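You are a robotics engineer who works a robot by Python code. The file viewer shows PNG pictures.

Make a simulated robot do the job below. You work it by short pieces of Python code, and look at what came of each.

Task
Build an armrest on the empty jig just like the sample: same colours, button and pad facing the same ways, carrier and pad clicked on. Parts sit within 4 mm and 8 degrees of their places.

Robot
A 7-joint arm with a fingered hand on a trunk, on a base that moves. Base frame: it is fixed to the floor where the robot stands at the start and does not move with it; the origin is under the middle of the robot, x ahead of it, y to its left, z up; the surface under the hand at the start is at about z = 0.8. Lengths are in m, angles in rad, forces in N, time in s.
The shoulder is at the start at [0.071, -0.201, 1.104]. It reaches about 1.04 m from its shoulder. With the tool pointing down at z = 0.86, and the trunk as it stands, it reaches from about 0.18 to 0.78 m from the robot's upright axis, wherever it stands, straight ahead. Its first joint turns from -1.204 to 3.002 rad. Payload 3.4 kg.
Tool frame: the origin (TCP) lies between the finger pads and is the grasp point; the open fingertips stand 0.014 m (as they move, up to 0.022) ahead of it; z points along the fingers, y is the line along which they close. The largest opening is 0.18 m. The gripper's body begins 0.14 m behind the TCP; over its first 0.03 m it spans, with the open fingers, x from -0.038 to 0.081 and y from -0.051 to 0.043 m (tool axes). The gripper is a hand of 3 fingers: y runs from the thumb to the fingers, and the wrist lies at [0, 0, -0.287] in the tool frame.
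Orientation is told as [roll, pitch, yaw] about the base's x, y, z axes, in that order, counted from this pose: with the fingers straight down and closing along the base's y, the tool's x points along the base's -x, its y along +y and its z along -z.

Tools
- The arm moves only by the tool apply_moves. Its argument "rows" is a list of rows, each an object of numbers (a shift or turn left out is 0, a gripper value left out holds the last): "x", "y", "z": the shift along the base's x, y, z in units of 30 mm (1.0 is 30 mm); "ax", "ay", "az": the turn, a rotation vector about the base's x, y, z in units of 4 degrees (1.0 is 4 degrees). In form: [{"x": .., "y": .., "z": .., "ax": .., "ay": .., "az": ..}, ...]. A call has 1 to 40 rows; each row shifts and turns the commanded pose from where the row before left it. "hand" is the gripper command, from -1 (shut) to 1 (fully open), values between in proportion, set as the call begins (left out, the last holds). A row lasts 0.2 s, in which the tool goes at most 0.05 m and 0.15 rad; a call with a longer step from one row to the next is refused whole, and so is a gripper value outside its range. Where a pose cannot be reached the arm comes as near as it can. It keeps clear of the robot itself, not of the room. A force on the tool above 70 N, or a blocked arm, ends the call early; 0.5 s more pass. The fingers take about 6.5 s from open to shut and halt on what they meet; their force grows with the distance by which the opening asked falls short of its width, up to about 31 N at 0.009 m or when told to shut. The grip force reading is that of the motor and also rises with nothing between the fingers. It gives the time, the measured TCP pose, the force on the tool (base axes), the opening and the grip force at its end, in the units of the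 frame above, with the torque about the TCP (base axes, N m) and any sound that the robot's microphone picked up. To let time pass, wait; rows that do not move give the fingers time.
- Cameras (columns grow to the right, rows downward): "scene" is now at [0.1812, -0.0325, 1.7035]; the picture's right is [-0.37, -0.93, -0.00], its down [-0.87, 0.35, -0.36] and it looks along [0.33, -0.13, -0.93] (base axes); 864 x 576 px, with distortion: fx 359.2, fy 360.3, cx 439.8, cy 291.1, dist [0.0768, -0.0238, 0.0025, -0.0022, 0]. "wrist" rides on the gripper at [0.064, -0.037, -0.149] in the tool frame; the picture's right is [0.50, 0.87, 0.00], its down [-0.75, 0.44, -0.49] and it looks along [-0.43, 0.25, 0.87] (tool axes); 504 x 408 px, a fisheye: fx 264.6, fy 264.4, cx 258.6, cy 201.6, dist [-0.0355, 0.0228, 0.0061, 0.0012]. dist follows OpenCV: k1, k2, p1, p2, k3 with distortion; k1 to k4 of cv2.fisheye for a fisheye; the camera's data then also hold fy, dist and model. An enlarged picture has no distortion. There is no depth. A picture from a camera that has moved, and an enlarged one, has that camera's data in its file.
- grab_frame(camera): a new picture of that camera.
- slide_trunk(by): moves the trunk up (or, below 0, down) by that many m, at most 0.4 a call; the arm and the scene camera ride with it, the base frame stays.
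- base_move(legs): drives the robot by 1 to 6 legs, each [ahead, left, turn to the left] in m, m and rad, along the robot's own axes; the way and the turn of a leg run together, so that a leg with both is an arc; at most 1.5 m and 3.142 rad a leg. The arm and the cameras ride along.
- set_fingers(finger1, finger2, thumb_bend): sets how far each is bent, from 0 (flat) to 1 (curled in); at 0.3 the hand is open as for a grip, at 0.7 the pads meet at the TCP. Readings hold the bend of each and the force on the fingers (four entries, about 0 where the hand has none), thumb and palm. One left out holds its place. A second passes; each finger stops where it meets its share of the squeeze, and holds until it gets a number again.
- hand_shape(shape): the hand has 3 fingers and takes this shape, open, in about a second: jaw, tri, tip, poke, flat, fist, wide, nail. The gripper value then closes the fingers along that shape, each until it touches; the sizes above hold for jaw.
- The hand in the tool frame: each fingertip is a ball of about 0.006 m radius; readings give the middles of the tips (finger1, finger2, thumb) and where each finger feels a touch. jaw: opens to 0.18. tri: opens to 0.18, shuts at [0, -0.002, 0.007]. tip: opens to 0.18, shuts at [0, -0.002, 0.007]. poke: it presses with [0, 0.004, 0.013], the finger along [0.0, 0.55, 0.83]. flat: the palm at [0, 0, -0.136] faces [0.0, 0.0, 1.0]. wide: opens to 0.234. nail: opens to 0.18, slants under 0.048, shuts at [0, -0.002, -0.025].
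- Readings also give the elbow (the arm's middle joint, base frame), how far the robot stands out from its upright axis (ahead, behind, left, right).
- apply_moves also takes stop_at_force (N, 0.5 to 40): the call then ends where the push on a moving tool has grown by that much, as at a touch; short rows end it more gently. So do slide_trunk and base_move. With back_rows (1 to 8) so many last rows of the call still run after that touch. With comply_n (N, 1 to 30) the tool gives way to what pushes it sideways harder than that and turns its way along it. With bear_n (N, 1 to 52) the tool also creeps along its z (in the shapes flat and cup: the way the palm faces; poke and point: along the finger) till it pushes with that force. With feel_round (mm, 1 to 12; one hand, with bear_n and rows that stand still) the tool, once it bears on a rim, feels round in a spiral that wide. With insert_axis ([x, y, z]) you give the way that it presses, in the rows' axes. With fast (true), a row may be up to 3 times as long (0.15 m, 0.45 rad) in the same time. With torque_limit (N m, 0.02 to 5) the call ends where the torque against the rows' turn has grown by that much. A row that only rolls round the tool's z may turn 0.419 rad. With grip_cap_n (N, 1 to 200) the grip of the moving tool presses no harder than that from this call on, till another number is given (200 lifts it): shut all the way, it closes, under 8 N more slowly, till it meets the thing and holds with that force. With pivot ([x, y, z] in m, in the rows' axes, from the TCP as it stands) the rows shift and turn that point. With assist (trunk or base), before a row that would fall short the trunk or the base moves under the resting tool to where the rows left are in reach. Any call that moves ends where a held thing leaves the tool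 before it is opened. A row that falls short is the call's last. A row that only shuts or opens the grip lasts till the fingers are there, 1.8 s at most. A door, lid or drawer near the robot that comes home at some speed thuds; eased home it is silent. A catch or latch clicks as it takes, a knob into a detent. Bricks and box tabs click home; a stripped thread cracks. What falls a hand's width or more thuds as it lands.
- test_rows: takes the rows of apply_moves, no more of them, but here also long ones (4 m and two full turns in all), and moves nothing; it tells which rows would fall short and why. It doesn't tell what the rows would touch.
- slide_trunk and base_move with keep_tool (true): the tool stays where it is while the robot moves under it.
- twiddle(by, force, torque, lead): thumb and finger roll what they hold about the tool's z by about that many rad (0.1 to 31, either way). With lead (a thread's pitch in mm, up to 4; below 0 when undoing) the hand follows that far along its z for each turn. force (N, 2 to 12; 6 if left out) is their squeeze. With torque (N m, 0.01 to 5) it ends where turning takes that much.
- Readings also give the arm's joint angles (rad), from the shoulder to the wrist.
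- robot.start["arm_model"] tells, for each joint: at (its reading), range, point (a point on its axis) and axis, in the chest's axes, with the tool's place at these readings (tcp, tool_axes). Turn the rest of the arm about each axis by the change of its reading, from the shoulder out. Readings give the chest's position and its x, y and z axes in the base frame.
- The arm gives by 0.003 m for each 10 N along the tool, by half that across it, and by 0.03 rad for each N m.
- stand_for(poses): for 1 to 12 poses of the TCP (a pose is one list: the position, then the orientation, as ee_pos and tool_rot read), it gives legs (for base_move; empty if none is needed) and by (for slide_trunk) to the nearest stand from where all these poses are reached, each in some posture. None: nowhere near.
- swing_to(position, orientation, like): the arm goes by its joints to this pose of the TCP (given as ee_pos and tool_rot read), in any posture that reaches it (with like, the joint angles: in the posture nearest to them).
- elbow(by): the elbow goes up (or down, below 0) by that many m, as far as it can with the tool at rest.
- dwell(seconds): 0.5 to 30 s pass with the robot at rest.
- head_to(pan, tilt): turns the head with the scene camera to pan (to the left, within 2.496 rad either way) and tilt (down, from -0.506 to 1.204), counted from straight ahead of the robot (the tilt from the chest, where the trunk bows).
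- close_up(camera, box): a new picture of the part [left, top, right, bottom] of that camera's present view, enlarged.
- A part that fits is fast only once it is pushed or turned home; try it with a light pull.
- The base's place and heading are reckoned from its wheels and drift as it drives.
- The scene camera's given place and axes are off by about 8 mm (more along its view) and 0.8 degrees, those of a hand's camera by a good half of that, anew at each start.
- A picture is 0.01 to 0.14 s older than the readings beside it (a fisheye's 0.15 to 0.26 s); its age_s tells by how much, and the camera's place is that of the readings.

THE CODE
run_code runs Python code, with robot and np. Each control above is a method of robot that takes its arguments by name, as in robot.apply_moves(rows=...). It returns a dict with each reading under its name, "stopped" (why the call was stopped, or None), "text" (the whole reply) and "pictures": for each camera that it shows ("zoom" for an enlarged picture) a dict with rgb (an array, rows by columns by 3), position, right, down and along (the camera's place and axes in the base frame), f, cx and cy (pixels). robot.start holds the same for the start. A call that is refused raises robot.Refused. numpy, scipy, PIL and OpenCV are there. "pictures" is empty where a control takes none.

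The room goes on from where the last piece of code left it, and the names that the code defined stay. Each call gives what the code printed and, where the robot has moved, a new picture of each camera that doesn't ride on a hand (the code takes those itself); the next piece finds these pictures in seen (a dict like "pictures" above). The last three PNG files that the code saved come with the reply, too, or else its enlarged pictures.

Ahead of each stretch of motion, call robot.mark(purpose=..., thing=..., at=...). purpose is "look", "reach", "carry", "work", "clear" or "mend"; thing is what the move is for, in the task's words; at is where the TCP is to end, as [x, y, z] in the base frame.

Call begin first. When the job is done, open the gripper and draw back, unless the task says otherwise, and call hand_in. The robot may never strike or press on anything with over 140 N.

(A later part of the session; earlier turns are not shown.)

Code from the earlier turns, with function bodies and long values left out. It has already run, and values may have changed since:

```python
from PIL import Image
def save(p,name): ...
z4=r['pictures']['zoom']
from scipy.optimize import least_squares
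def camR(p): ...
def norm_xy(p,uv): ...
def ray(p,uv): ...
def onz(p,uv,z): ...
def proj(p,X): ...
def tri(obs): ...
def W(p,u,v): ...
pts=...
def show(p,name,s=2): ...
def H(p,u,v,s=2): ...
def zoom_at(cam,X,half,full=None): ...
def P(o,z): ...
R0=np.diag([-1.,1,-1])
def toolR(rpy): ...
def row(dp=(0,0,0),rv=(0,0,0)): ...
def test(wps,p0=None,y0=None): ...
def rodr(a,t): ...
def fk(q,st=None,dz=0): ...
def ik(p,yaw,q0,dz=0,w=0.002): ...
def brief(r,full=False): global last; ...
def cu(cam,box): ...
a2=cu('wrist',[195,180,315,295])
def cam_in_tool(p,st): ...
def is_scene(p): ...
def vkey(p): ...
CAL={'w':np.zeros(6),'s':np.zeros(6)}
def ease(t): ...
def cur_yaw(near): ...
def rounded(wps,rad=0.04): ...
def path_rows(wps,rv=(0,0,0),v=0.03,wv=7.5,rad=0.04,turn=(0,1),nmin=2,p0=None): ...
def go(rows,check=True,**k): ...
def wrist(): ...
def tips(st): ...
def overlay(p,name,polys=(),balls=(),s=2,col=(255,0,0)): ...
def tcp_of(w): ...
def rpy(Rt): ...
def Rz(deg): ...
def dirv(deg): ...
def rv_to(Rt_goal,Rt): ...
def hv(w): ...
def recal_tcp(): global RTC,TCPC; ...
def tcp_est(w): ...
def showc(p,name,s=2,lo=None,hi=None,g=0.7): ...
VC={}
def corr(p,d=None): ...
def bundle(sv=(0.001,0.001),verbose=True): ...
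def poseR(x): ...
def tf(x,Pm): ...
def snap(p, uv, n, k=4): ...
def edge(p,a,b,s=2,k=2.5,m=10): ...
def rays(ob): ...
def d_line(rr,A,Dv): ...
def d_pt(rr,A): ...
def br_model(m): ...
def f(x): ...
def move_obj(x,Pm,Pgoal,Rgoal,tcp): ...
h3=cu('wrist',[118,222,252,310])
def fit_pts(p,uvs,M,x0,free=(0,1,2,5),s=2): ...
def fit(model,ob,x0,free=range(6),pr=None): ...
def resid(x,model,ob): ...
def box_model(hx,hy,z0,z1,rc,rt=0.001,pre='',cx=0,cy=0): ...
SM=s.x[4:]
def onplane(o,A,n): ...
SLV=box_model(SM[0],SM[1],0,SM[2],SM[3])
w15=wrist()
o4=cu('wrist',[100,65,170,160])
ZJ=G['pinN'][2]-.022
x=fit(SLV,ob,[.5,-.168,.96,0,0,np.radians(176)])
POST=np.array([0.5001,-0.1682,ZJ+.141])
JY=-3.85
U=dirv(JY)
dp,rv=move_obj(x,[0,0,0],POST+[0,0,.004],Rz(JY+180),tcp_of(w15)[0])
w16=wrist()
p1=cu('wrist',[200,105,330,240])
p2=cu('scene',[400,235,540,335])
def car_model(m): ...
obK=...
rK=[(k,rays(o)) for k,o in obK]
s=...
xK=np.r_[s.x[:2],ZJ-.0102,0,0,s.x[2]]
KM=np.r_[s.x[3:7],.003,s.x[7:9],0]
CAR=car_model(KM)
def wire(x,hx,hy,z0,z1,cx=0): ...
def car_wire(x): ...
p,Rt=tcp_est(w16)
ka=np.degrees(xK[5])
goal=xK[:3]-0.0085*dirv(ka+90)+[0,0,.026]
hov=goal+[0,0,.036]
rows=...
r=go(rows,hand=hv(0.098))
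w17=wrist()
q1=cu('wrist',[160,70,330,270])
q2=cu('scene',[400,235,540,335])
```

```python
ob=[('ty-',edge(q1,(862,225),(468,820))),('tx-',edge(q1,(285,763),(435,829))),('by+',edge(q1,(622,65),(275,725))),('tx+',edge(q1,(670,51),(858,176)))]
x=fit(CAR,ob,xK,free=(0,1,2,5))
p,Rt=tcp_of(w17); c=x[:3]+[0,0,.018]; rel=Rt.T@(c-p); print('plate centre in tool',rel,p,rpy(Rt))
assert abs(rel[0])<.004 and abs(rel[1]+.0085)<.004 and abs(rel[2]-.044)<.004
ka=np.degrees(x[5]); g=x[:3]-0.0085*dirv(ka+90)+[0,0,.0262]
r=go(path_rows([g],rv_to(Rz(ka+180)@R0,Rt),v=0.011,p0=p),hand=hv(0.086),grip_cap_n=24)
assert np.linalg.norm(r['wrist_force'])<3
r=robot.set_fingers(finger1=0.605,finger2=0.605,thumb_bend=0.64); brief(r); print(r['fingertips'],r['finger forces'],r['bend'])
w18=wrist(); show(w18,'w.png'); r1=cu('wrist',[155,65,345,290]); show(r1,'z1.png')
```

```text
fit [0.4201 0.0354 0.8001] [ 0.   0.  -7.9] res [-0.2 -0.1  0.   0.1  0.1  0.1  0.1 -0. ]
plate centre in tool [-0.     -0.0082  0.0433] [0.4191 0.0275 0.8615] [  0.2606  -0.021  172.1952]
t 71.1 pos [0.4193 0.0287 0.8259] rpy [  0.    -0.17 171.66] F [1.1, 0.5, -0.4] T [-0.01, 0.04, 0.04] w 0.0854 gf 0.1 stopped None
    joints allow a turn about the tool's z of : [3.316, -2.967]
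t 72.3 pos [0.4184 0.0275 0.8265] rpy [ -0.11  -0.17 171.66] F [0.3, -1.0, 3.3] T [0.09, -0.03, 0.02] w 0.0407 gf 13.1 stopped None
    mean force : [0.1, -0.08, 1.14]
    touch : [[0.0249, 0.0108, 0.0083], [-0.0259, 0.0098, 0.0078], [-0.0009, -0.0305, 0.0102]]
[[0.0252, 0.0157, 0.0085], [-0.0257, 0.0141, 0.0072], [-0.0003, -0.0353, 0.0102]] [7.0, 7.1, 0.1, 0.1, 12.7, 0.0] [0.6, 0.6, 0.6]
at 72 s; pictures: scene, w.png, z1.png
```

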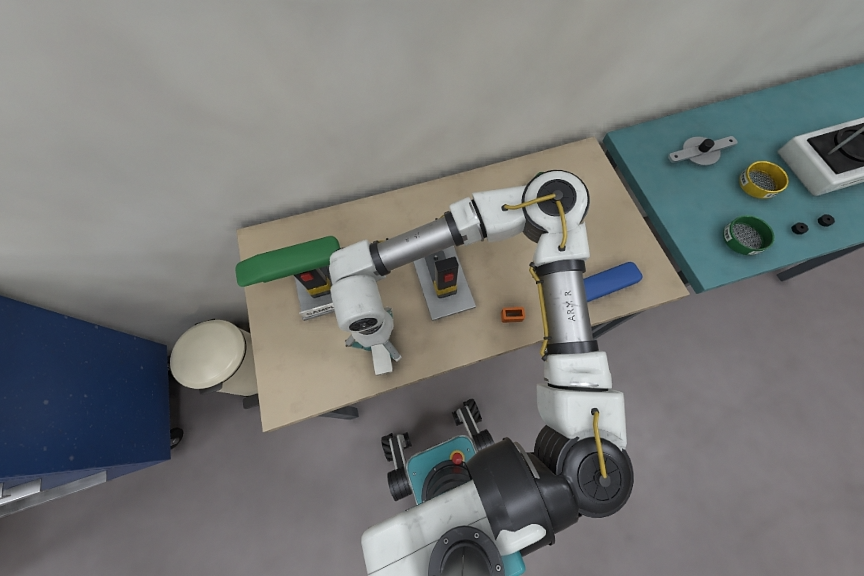

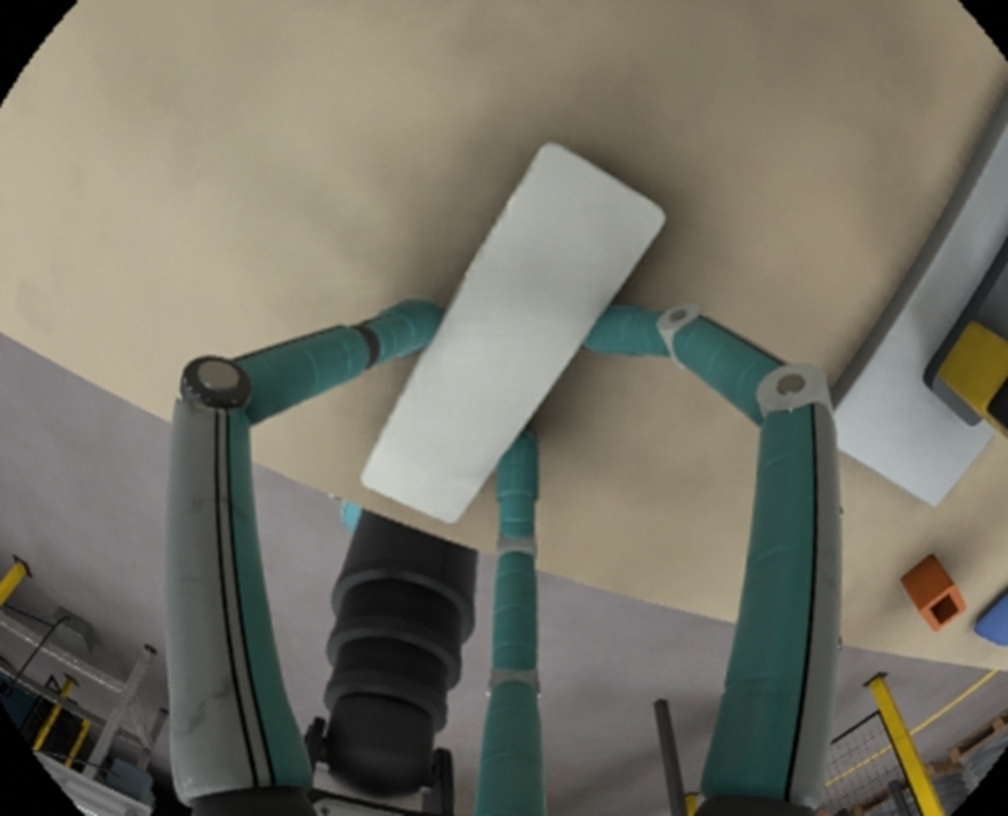

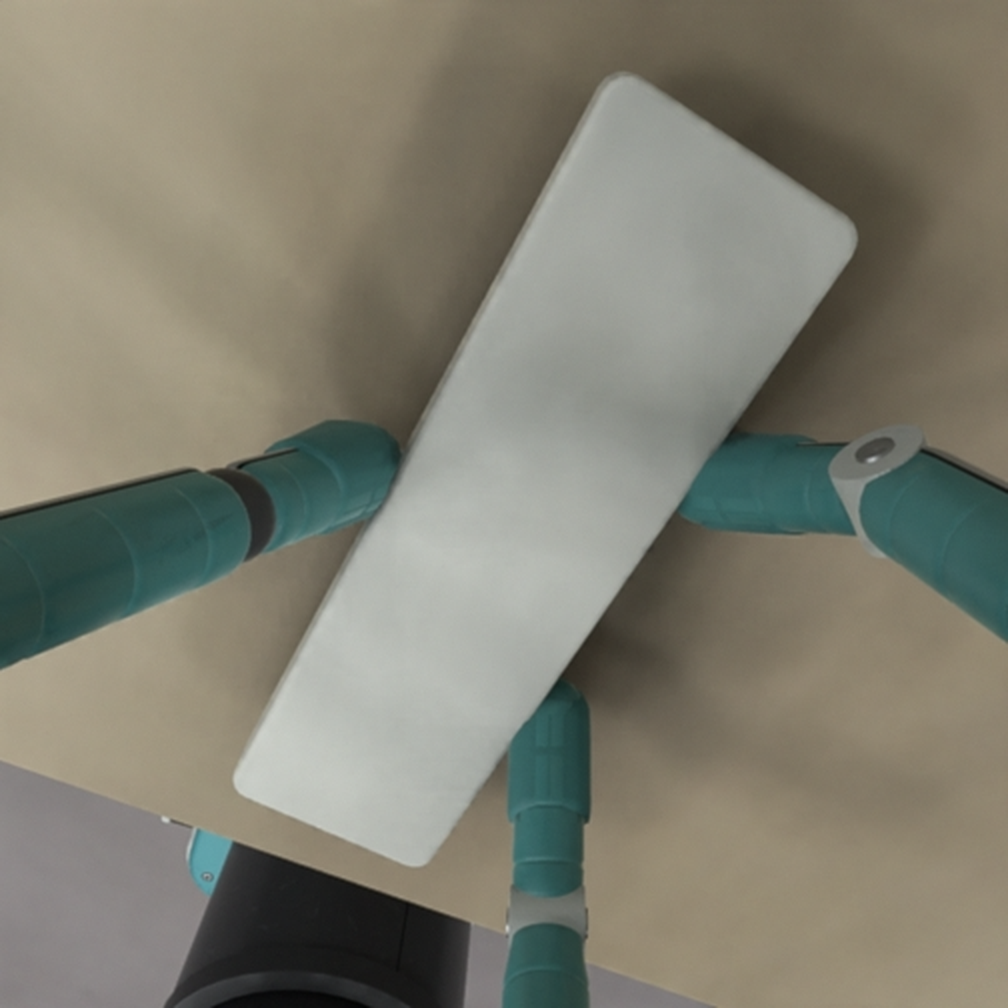

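```python
for n,uv in dict(o1=(955,649),o2=(1096,643),o3=(1102,700),o4=(960.5,706),jFR=(497,69),jNR=(700.5,614.5),jNL=(318,733),pinF=(352,184.5)).items(): pts[n].append(H(q2,*uv,1.5))
G=bundle(verbose=False); print(G['pinN'],G['pinF'])
obS2=[('tx-',edge(q2,(362,228),(505,187),1.5)),('ty+',edge(q2,(529,200),(548,252),1.5)),('v++',edge(q2,(548,290),(533,420),1.5)),('v--',edge(q2,(344,255),(349,390),1.5)),('bx+',edge(q2,(395,475),(520,439),1.5)),('by-',edge(q2,(352,420),(368,465),1.5))]
xS2=fit(SLV,obS2,[.5,-.168,.8493,0,0,np.radians(176)],free=(0,1,5))
STOP=tf(xS2,[0,0,SM[2]])[0]; print(STOP)
p,Rt=tcp_est(w18)
goal=STOP-0.010*U+[0,0,.0262+.009]
robot.mark(purpose='carry',thing='carrier onto the top of the sleeve',at=(goal-[0,0,.02]).tolist())
rows=path_rows([[p[0],p[1],goal[2]+.02],goal+[0,0,.016],goal],rv_to(Rz(JY+90)@R0,Rt),v=0.028,wv=7,p0=p,turn=(.15,.92),rad=0.085); print(len(rows))
r=go(rows); print(r['fingertips'],r['finger forces'],r['bend'])
w19=wrist(); show(w19,'w.png'); s1=cu('wrist',[155,65,345,290]); show(s1,'z1.png'); s2=cu('scene',[385,225,545,335]); show(s2,'z2.png',1.5)
```

```text
cost 76.6847483835878 w [ 1.8034 -3.2478 -5.1596 -8.2138 -1.3522 -3.76  ] s [ 4.5926  0.8478 12.2571 -1.0298 -6.384  -8.4938]
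[ 0.5448 -0.1719  0.832 ] [ 0.5881 -0.1748  0.832 ]
fit [ 0.4998 -0.1688  0.8493] [  0.     0.   176.04] res [ 0.1  0.  -0.1 -0.1 -0.2  0.1 -0.  -0.1  0.1 -0.  -0.1 -0.1]
[ 0.4998 -0.1688  0.9644]
20
t 76.9 pos [ 0.4913 -0.1678  0.9984] rpy [-0.11  0.06 86.23] F [-0.7, 0.2, -1.7] T [-0.01, -0.01, -0.02] w 0.0408 gf 13.5 stopped None
    touch : [[0.0261, 0.0087, 0.0077], [-0.0256, 0.0084, 0.0074], [0.0, -0.033, 0.0098]]
    joints allow a turn about the tool's z of : [2.269, -4.014]
[[0.025, 0.0124, 0.0076], [-0.0263, 0.0128, 0.0071], [0.0003, -0.0355, 0.0098]] [6.4, 6.8, 0.0, 0.0, 13.2, 0.1] [0.6, 0.6, 0.6]
at 77 s; pictures: scene, w.png, z1.png, z2.png
```

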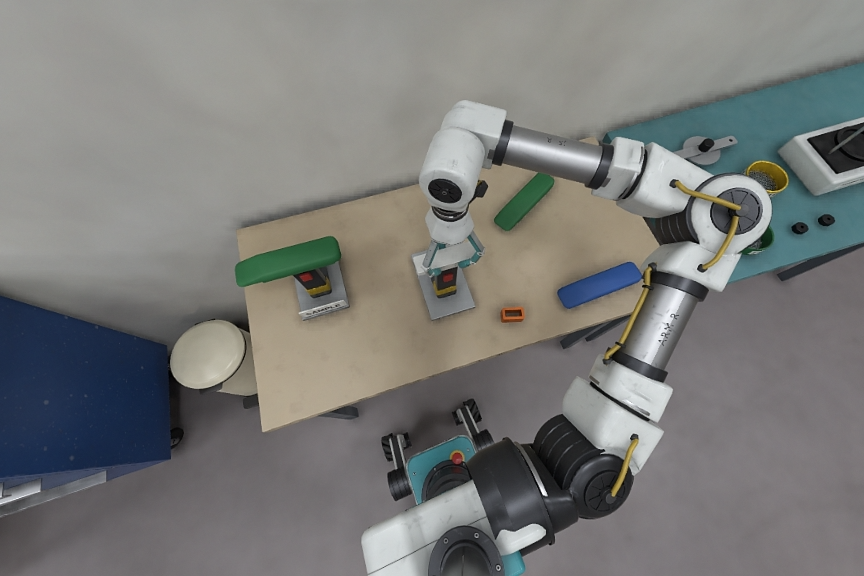

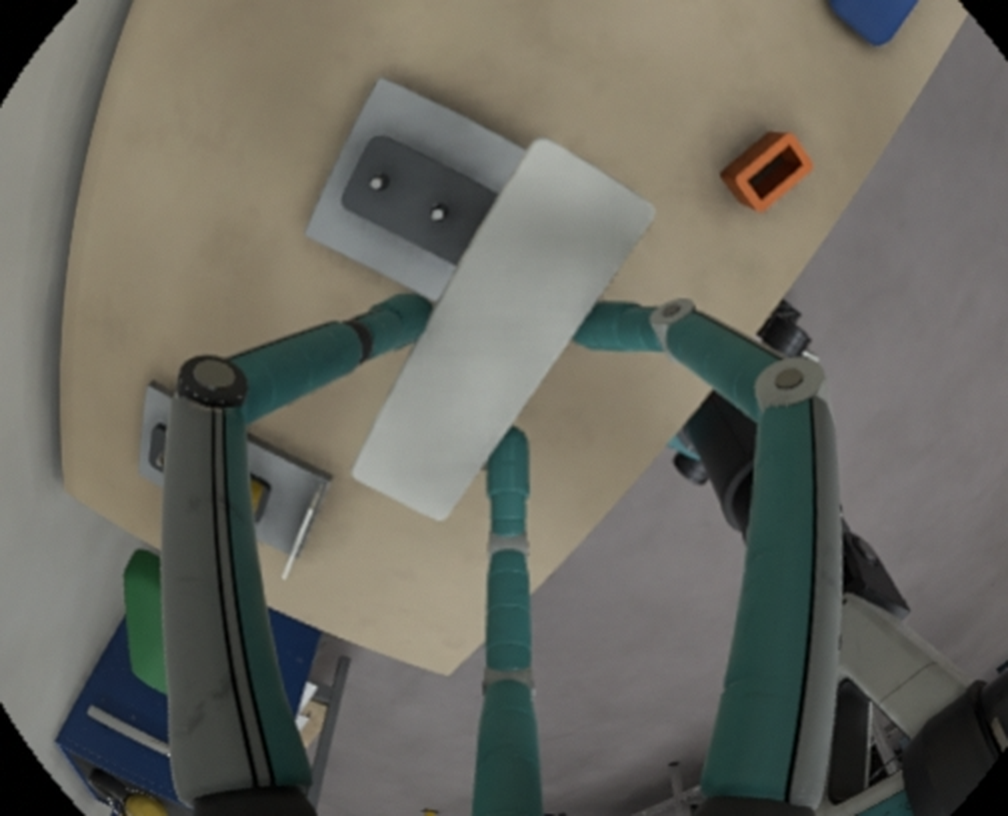

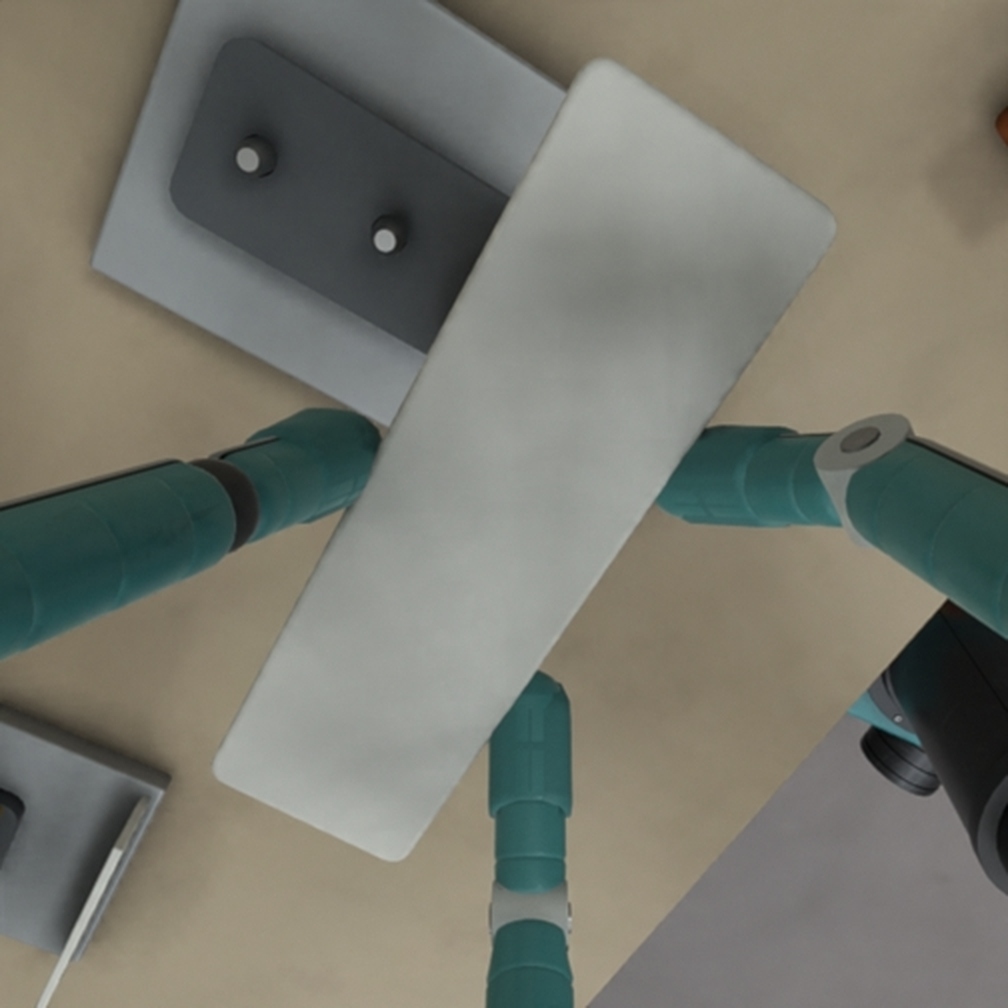

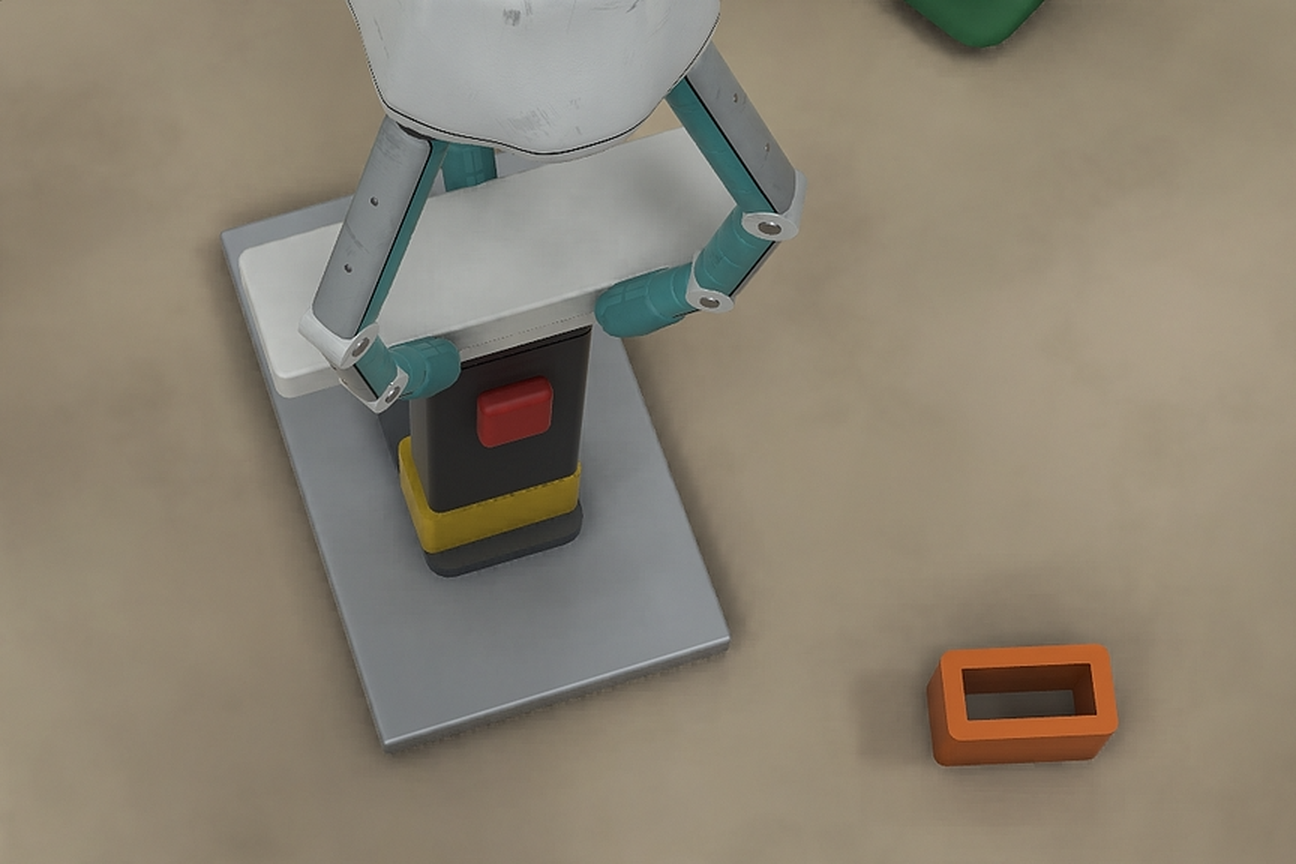

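```python
s3=cu('wrist',[355,58,412,112]); show(s3,'z1.png')
```

```text
at 77 s; pictures: z1.png
```

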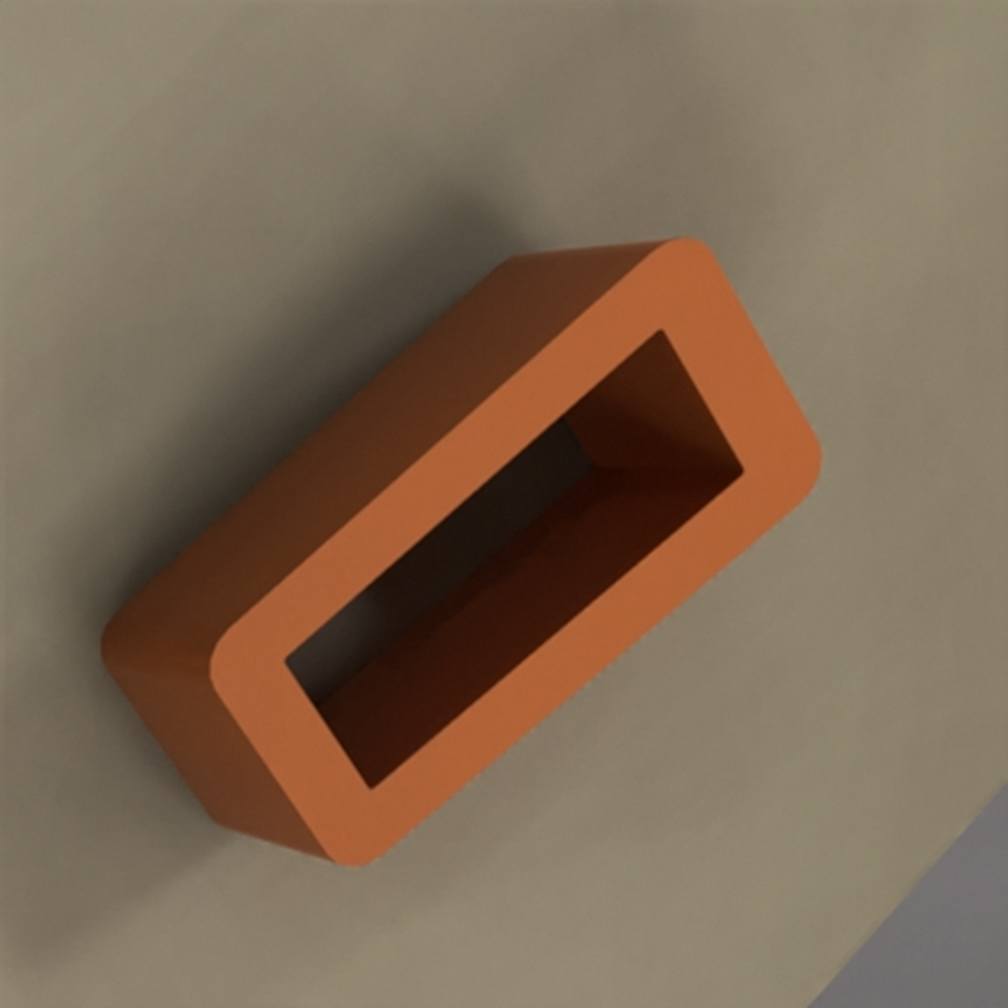

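```python
for n,uv in dict(o1=(283,660),o2=(662,328),o3=(745,472),o4=(371,790)).items(): pts[n].append(H(s3,*uv))
for n,uv in dict(pinF=(247.5,159),pinN=(385,240.5),jFL=(91,265)).items(): pts[n].append(H(s1,*uv))
pts['jFR'].append(H(w19,379,77))
for n,uv in dict(o1=(961.5,668.5),o2=(1091,663),o3=(1096,714.5),o4=(967,720),jFL=(220,235.5),jNR=(731,637.5),jNL=(383,745)).items(): pts[n].append(H(s2,*uv,1.5))
G=bundle(verbose=False); print(G['pinN'],G['pinF'])
xS2=fit(SLV,obS2+[('v++',edge(s2,(591,345),(579,455),1.5)),('bx+',edge(s2,(452,510),(565,478),1.5))],xS2,free=(0,1,5)); STOP=tf(xS2,[0,0,SM[2]])[0]
obw=[('ty-',edge(s1,(828,250),(412,848))),('tx-',edge(s1,(228,785),(382,857))),('by+',edge(s1,(575,84),(220,752))),('tx+',edge(s1,(625,67),(822,203)))]
obs_=[('ty+',edge(s2,(255,246),(335,224),1.5)),('ty+',edge(s2,(640,140),(680,128),1.5)),('ty+',edge(s2,(447,194),(492,181),1.5)),('by-',edge(s2,(295,396),(335,385),1.5)),('sby-',edge(s2,(468,359),(585,325),1.5))]
x=fit(CAR,obw,[.5,-.168,.973,0,0,np.radians(-94)])
x=fit(CAR,obw+obs_,x)
print(STOP,tcp_of(w19)[0],rpy(tcp_of(w19)[1]))
overlay(s2,'z2.png',car_wire(x)+wire(xS2,SM[0],SM[1],0,SM[2]),s=1.5)
```

```text
cost 81.81890849481556 w [ 1.8728 -2.8653 -5.2521 -8.4305 -1.305  -4.0871] s [ 4.6525  0.8498 12.5638 -0.7118 -6.263  -8.6962]
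[ 0.5448 -0.1721  0.8326] [ 0.5881 -0.175   0.8326]
fit [ 0.5001 -0.169   0.8493] [  0.     0.   175.95] res [ 0.1  0.  -0.1 -0.1 -0.2  0.  -0.  -0.1  0.  -0.  -0.1 -0.1 -0.1  0.1  0.1  0. ]
fit [ 0.5016 -0.1702  0.9734] [ -3.38  -1.21 -93.84] res [ 0.  -0.   0.  -0.   0.  -0.  -0.2  0.2]
fit [ 0.5014 -0.1698  0.9721] [ -3.01  -0.11 -94.09] res [-0.2 -0.   0.1 -0.   0.6 -0.1 -0.1  0.1  0.1  0.1  0.2  0.1  0.   0.1  0.2  0.2  0.2  0.2]
[ 0.5001 -0.169   0.9644] [ 0.4906 -0.1691  0.9997] [-0.1465  0.1518 86.3315]
at 77 s; pictures: z2.png
```

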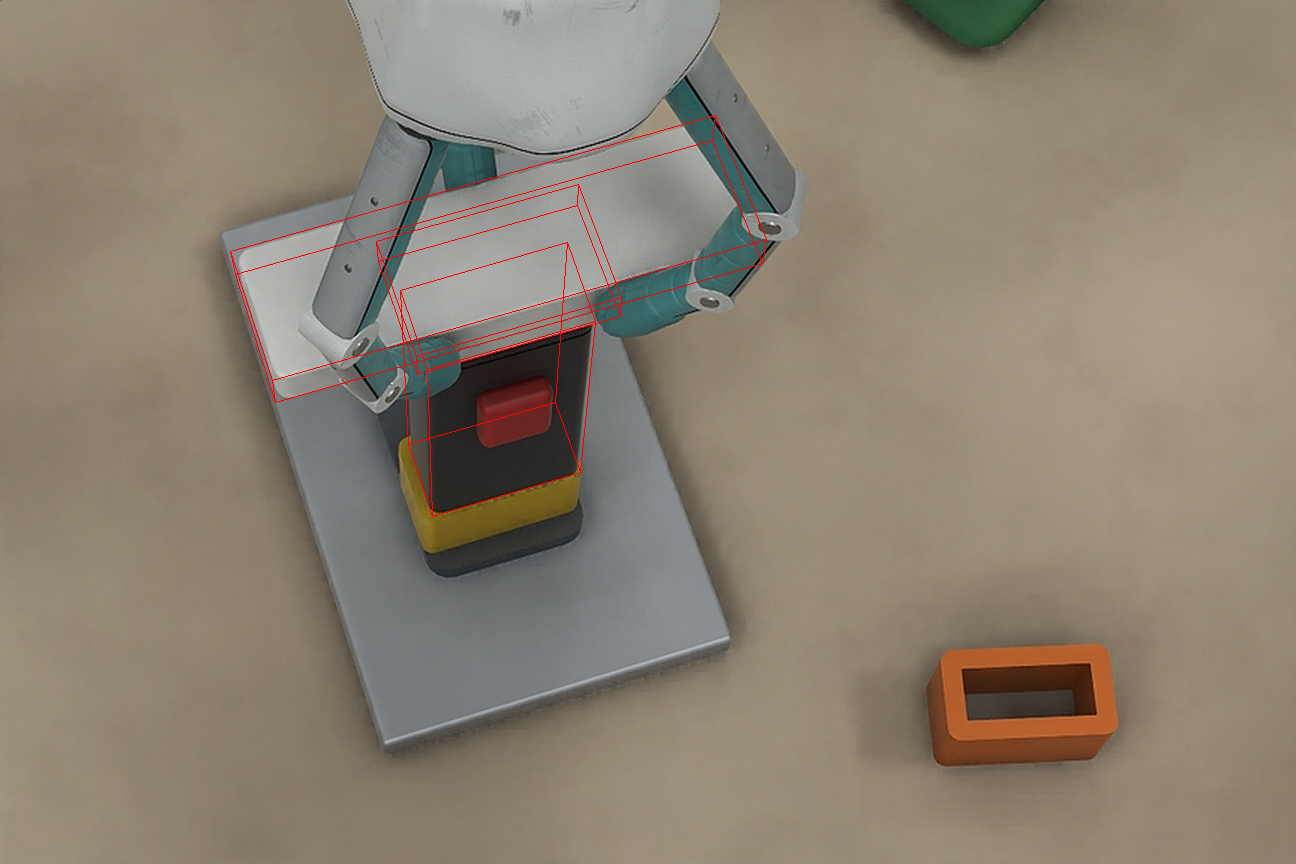

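```python
pK,RK=tcp_of(w19); xK1=x.copy()
dp,rv=move_obj(x,[0,0,0],STOP+[0,0,.003],Rz(-94.0),pK); print(dp,rv)
rows=[row(dp*.5,rv*.5)]*2+[row([0,0,-.002])]*9
r=go(rows,stop_at_force=8); print(r['fingertips'],r['finger forces'])
w20=wrist(); t1=cu('wrist',[155,65,345,290]); show(t1,'z1.png'); t2=cu('scene',[385,225,545,335]); show(t2,'z2.png',1.5); print(tcp_of(w20)[0])
```

```text
[-0.0028  0.0008 -0.0053] [-0.1053 -3.0145  0.0915]
t 79.5 pos [ 0.4877 -0.1666  0.9832] rpy [-3.04  0.17 86.34] F [0.5, 0.2, 1.5] T [0.02, -0.05, -0.01] w 0.0404 gf 12.8 stopped stopped in row 10: the force on the tool changed by as much as was asked; the commanded pose now lies on the row's line, as far along as the tool got
    touch : [[0.0247, 0.0076, 0.0072], [-0.0247, 0.0074, 0.0066], [0.0, -0.0345, 0.0103]]
    joints allow a turn about the tool's z of : [2.094, -4.014]
    stopped in row 10 : the force on the tool changed by as much as was asked; the commanded pose now lies on the row's line, as far along as the tool got
[[0.0252, 0.0111, 0.0078], [-0.0253, 0.0123, 0.0066], [-0.0003, -0.0368, 0.0103]] [6.5, 6.7, 0.1, 0.0, 13.4, 0.1]
[ 0.487  -0.1691  0.9845]
at 79 s; pictures: scene, z1.png, z2.png
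```

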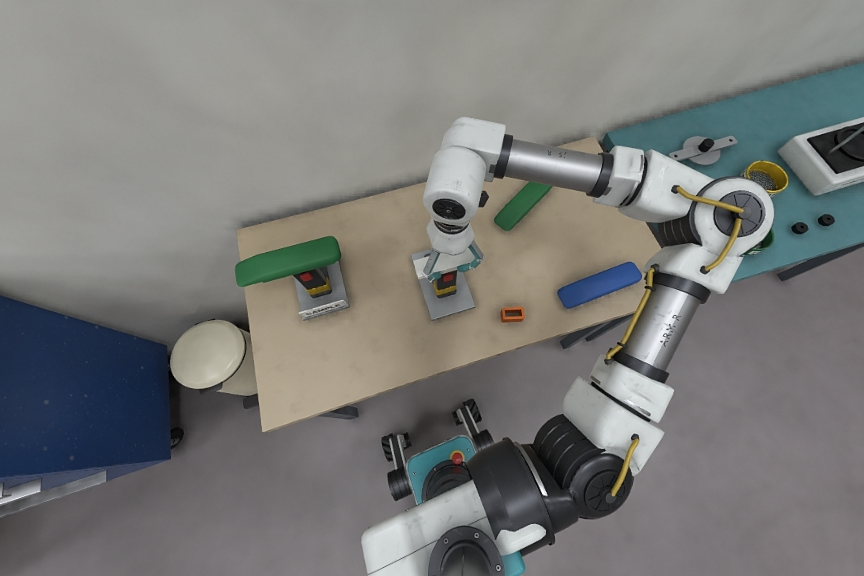

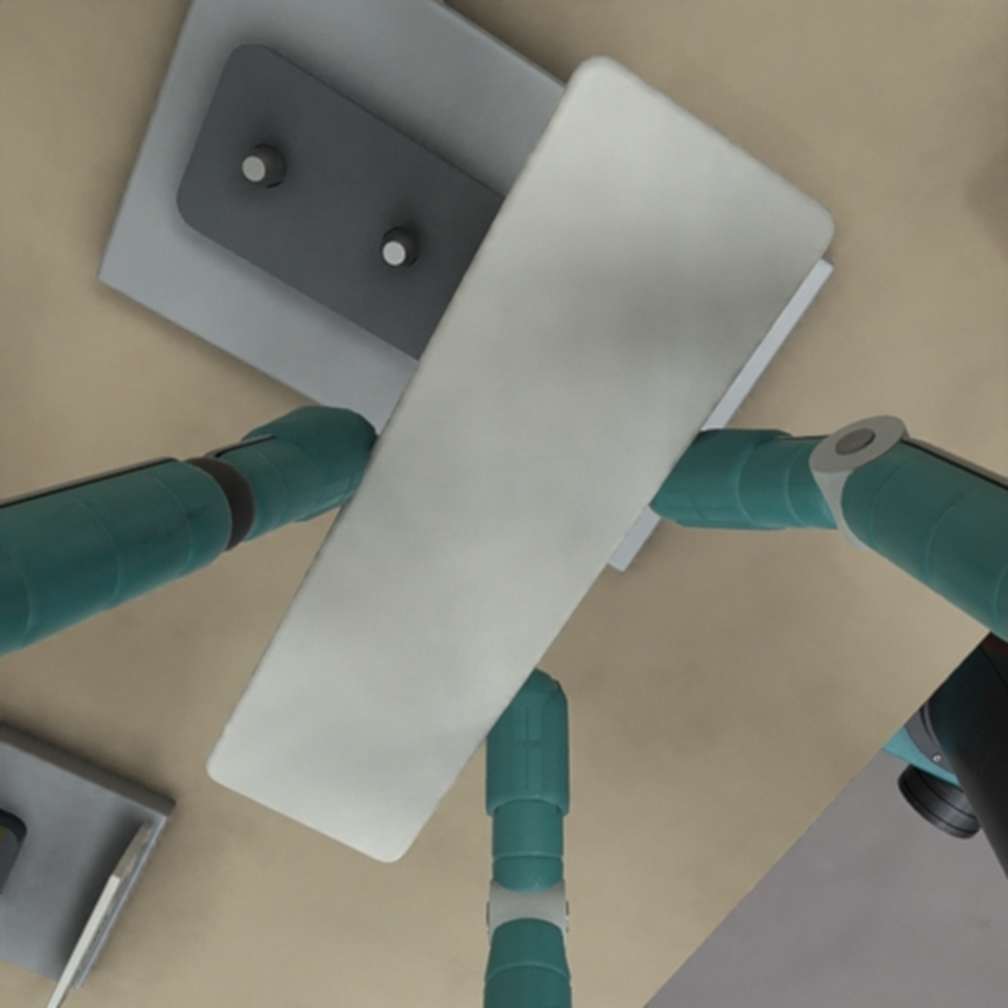

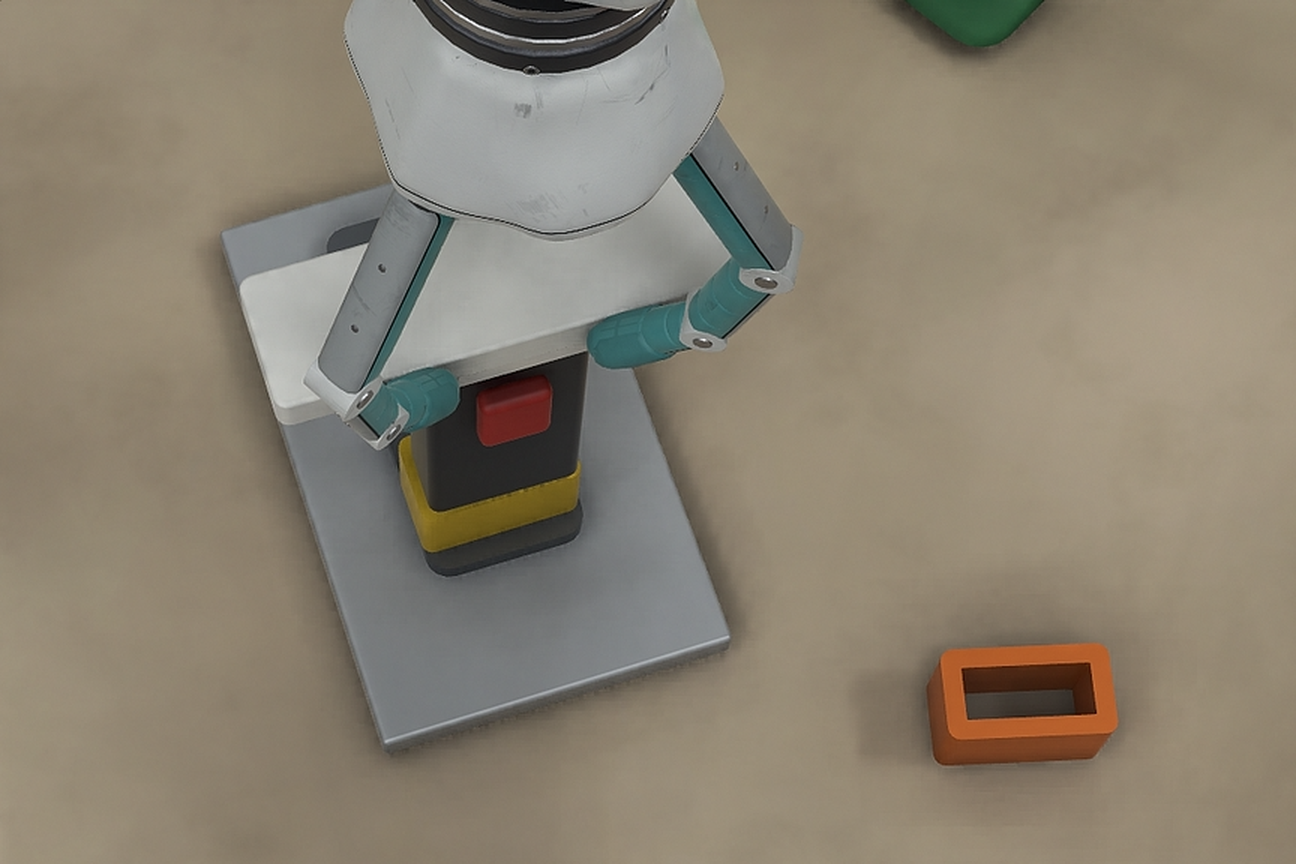

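```python
robot.mark(purpose='work',thing='carrier: press until it clicks',at=[0.4875,-0.168,0.979])
r=go([row([0,0,-.002])]*6,stop_at_force=22,grip_cap_n=200); print(r['text'])
w21=wrist(); u1=cu('wrist',[155,65,345,290]); show(u1,'z1.png'); u2=cu('scene',[385,225,545,335]); show(u2,'z2.png',1.5); print(tcp_of(w21)[0])
```

```text
t 81.2 pos [ 0.4896 -0.1668  0.9771] rpy [-3.55 -0.11 86.29] F [3.3, 0.4, 9.2] T [0.0, -0.16, 0.03] w 0.0406 gf 11.0 stopped None
    touch : [[0.0241, 0.0109, 0.0074], [-0.0257, 0.0113, 0.0073], [0.0002, -0.0306, 0.0105]]
    joints allow a turn about the tool's z of : [2.094, -4.014]
    heard : snap
time: 81.2
ee_pos: [0.4896, -0.1668, 0.9771]
tool_rot: [-0.062, -0.002, 1.506]
wrist_force: [3.3, 0.4, 9.2]
torque: [0.0, -0.16, 0.03]
gripper_width: 0.0406
gripper_force: 11.0
shape: fingers
bend: [0.6, 0.6, 0.6]
finger forces: [4.8, 4.7, 0.0, 0.0, 12.5, 0.0]
fingertips: [[0.0249, 0.0155, 0.0073], [-0.0264, 0.0145, 0.007], [0.0001, -0.0341, 0.0097]]
touch: [[0.0241, 0.0109, 0.0074], [-0.0257, 0.0113, 0.0073], [0.0002, -0.0306, 0.0105]]
joint angles: [2.335, 0.873, -1.887, 1.908, -1.229, 1.562, 1.042]
elbow: [0.3008, -0.4744, 1.2491]
joints allow a turn about the tool's z of: [2.094, -4.014]
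trunk travel left (down, up): [-0.215, 0.327]
robot x, y, heading: [0.0028, 0.0012, -0.001]
stands out: [0.577, 0.255, 0.237, 0.56]
chest position: [0.0541, -0.0056, 1.1091]
chest axes: [[0.985, 0.0007, -0.1723], [0.0, 1.0, 0.0039], [0.1723, -0.0039, 0.985]]
head pan, tilt: [-0.382, 1.201]
heard: snap
[ 0.4896 -0.1692  0.9767]
at 81 s; pictures: scene, z1.png, z2.png
```

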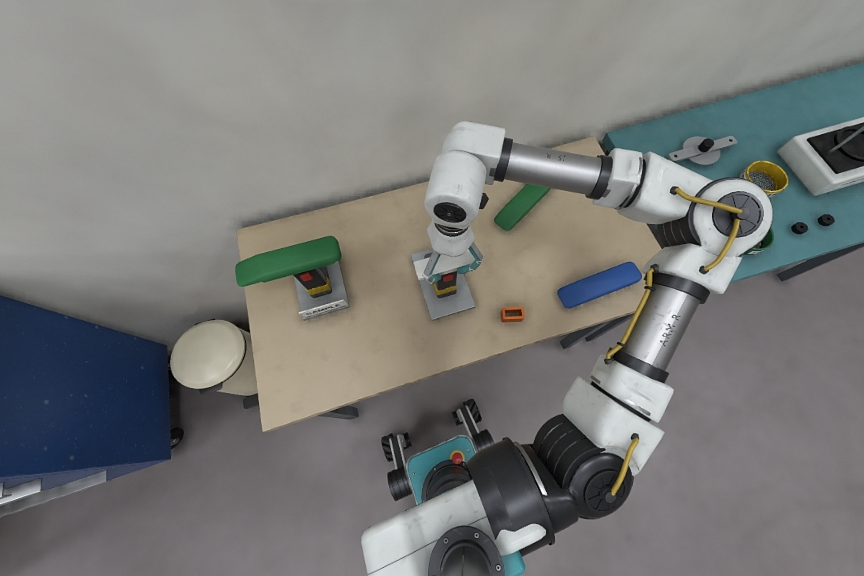

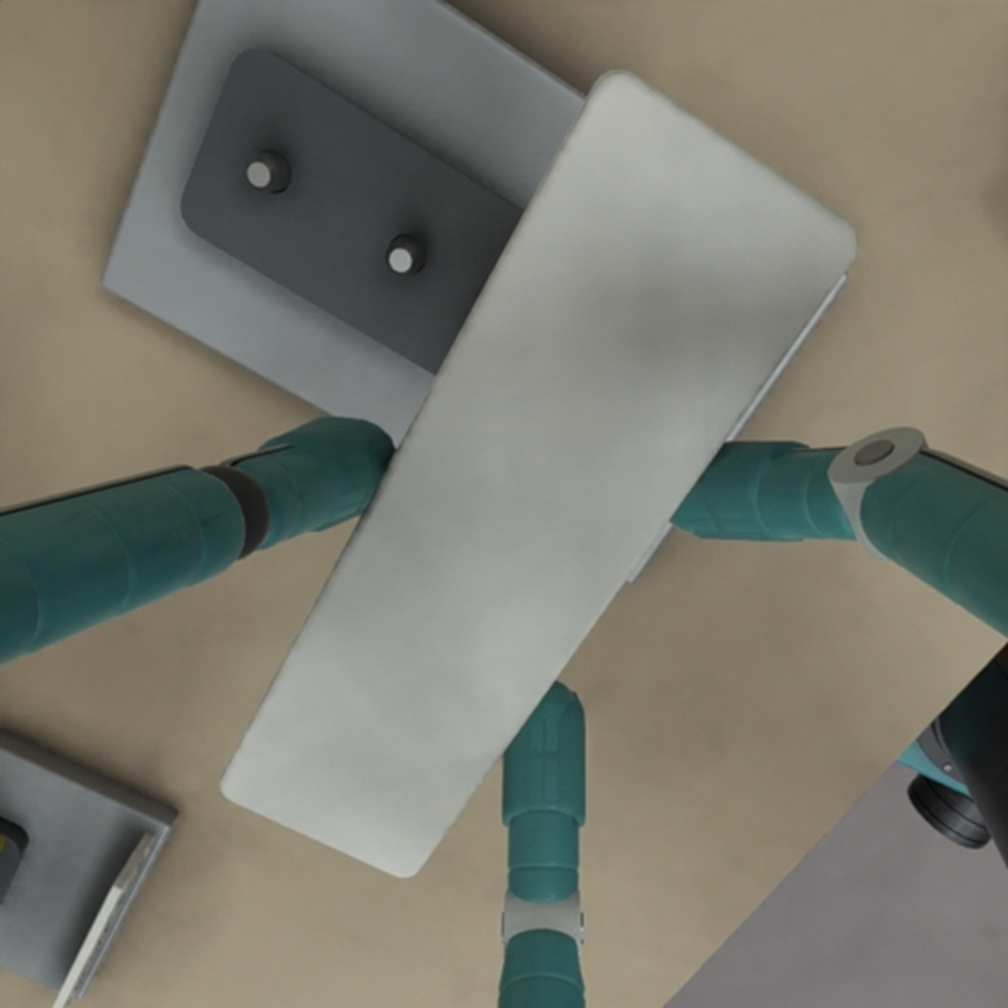

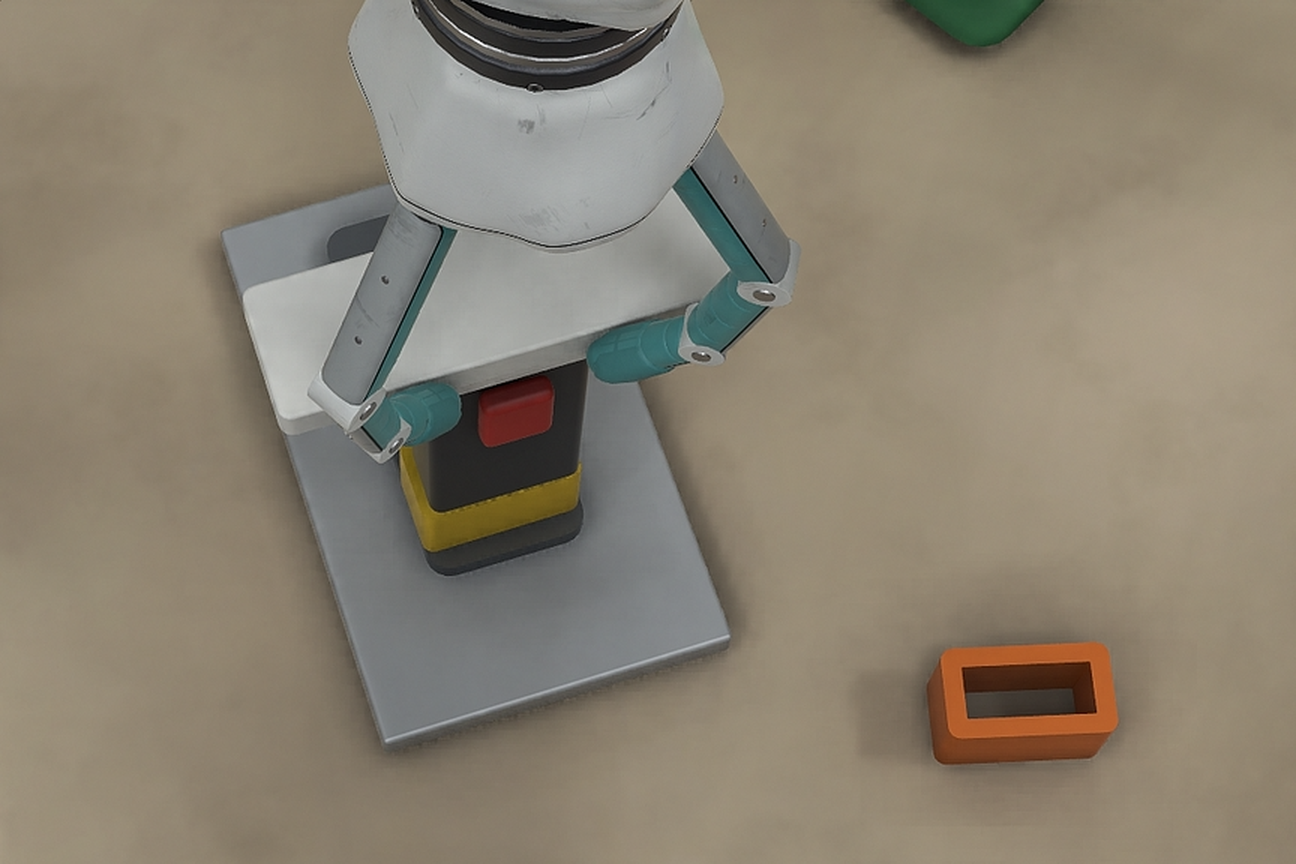

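```python
def tie(p,ob,s=2):
    # refine one view against the known landmarks
    k=vkey(ob[0][1][0]); base=CAL['s' if is_scene(ob[0][1][0]) else 'w']
    def f(d):
        out=[]
        for n,(q,uv) in ob:
            o,dd=ray(corr(q,base+d),uv); out+=list(np.cross(G[n]-o,dd)/(0.00025 if n[0] in 'op' else 0.0007))
        return np.r_[out,d/0.001]
    r=least_squares(f,np.zeros(6),x_scale=1e-3); VC[k]=r.x; print('tie',np.round(r.x*1000,1),round(r.cost,1))
tie(u1,[('pinF',H(u1,258.5,174.5)),('pinN',H(u1,400,259.5)),('jFL',H(u1,101,285))])
xK2=fit(CAR,[('ty-',edge(u1,(850,262),(424,864))),('tx-',edge(u1,(235,803),(392,874))),('by+',edge(u1,(590,95),(226,772))),('tx+',edge(u1,(640,78),(843,216)))],[.5,-.168,.953,0,0,np.radians(-94)])
robot.mark(purpose='work',thing='carrier: light pull to check the catch',at=[0.4885,-0.168,0.984])
r=go([row([0,0,.003])]*4+[row()]*2,stop_at_force=16); print(r['fingertips'],r['finger forces'])
w22=wrist(); v1=cu('wrist',[155,65,345,290]); show(v1,'z1.png'); v2=cu('scene',[385,225,545,335]); show(v2,'z2.png',1.5); print(tcp_of(w22)[0])
a=np.hstack([u2['rgb'][215:400,240:420],v2['rgb'][215:400,240:420]]); Image.fromarray(a).resize((1440,740),Image.LANCZOS).save('z3.png')
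```

```text
tie [-0.1  1.6 -0.  -0.4 -0.1 -0.1] 2.2
fit [ 0.4989 -0.1688  0.9553] [  1.1   -1.43 -93.84] res [-0.   0.2 -0.1  0.   0.  -0.2 -0.1  0.1]
t 82.6 pos [ 0.4869 -0.1668  0.9825] rpy [-3.04  0.06 86.29] F [1.9, 0.5, -3.3] T [0.0, -0.06, 0.01] w 0.0405 gf 9.9 stopped None
    mean force : [2.38, 0.97, -2.8]
    touch : [[0.0242, 0.0112, 0.0087], [-0.0259, 0.0102, 0.0082], [0.001, -0.0311, 0.0102]]
    joints allow a turn about the tool's z of : [2.094, -4.014]
[[0.024, 0.0146, 0.0081], [-0.0259, 0.0152, 0.0079], [0.0007, -0.0357, 0.0105]] [4.6, 4.1, 0.0, 0.1, 11.1, 0.0]
[ 0.4883 -0.1691  0.9846]
at 83 s; pictures: scene, z1.png, z2.png, z3.png
```

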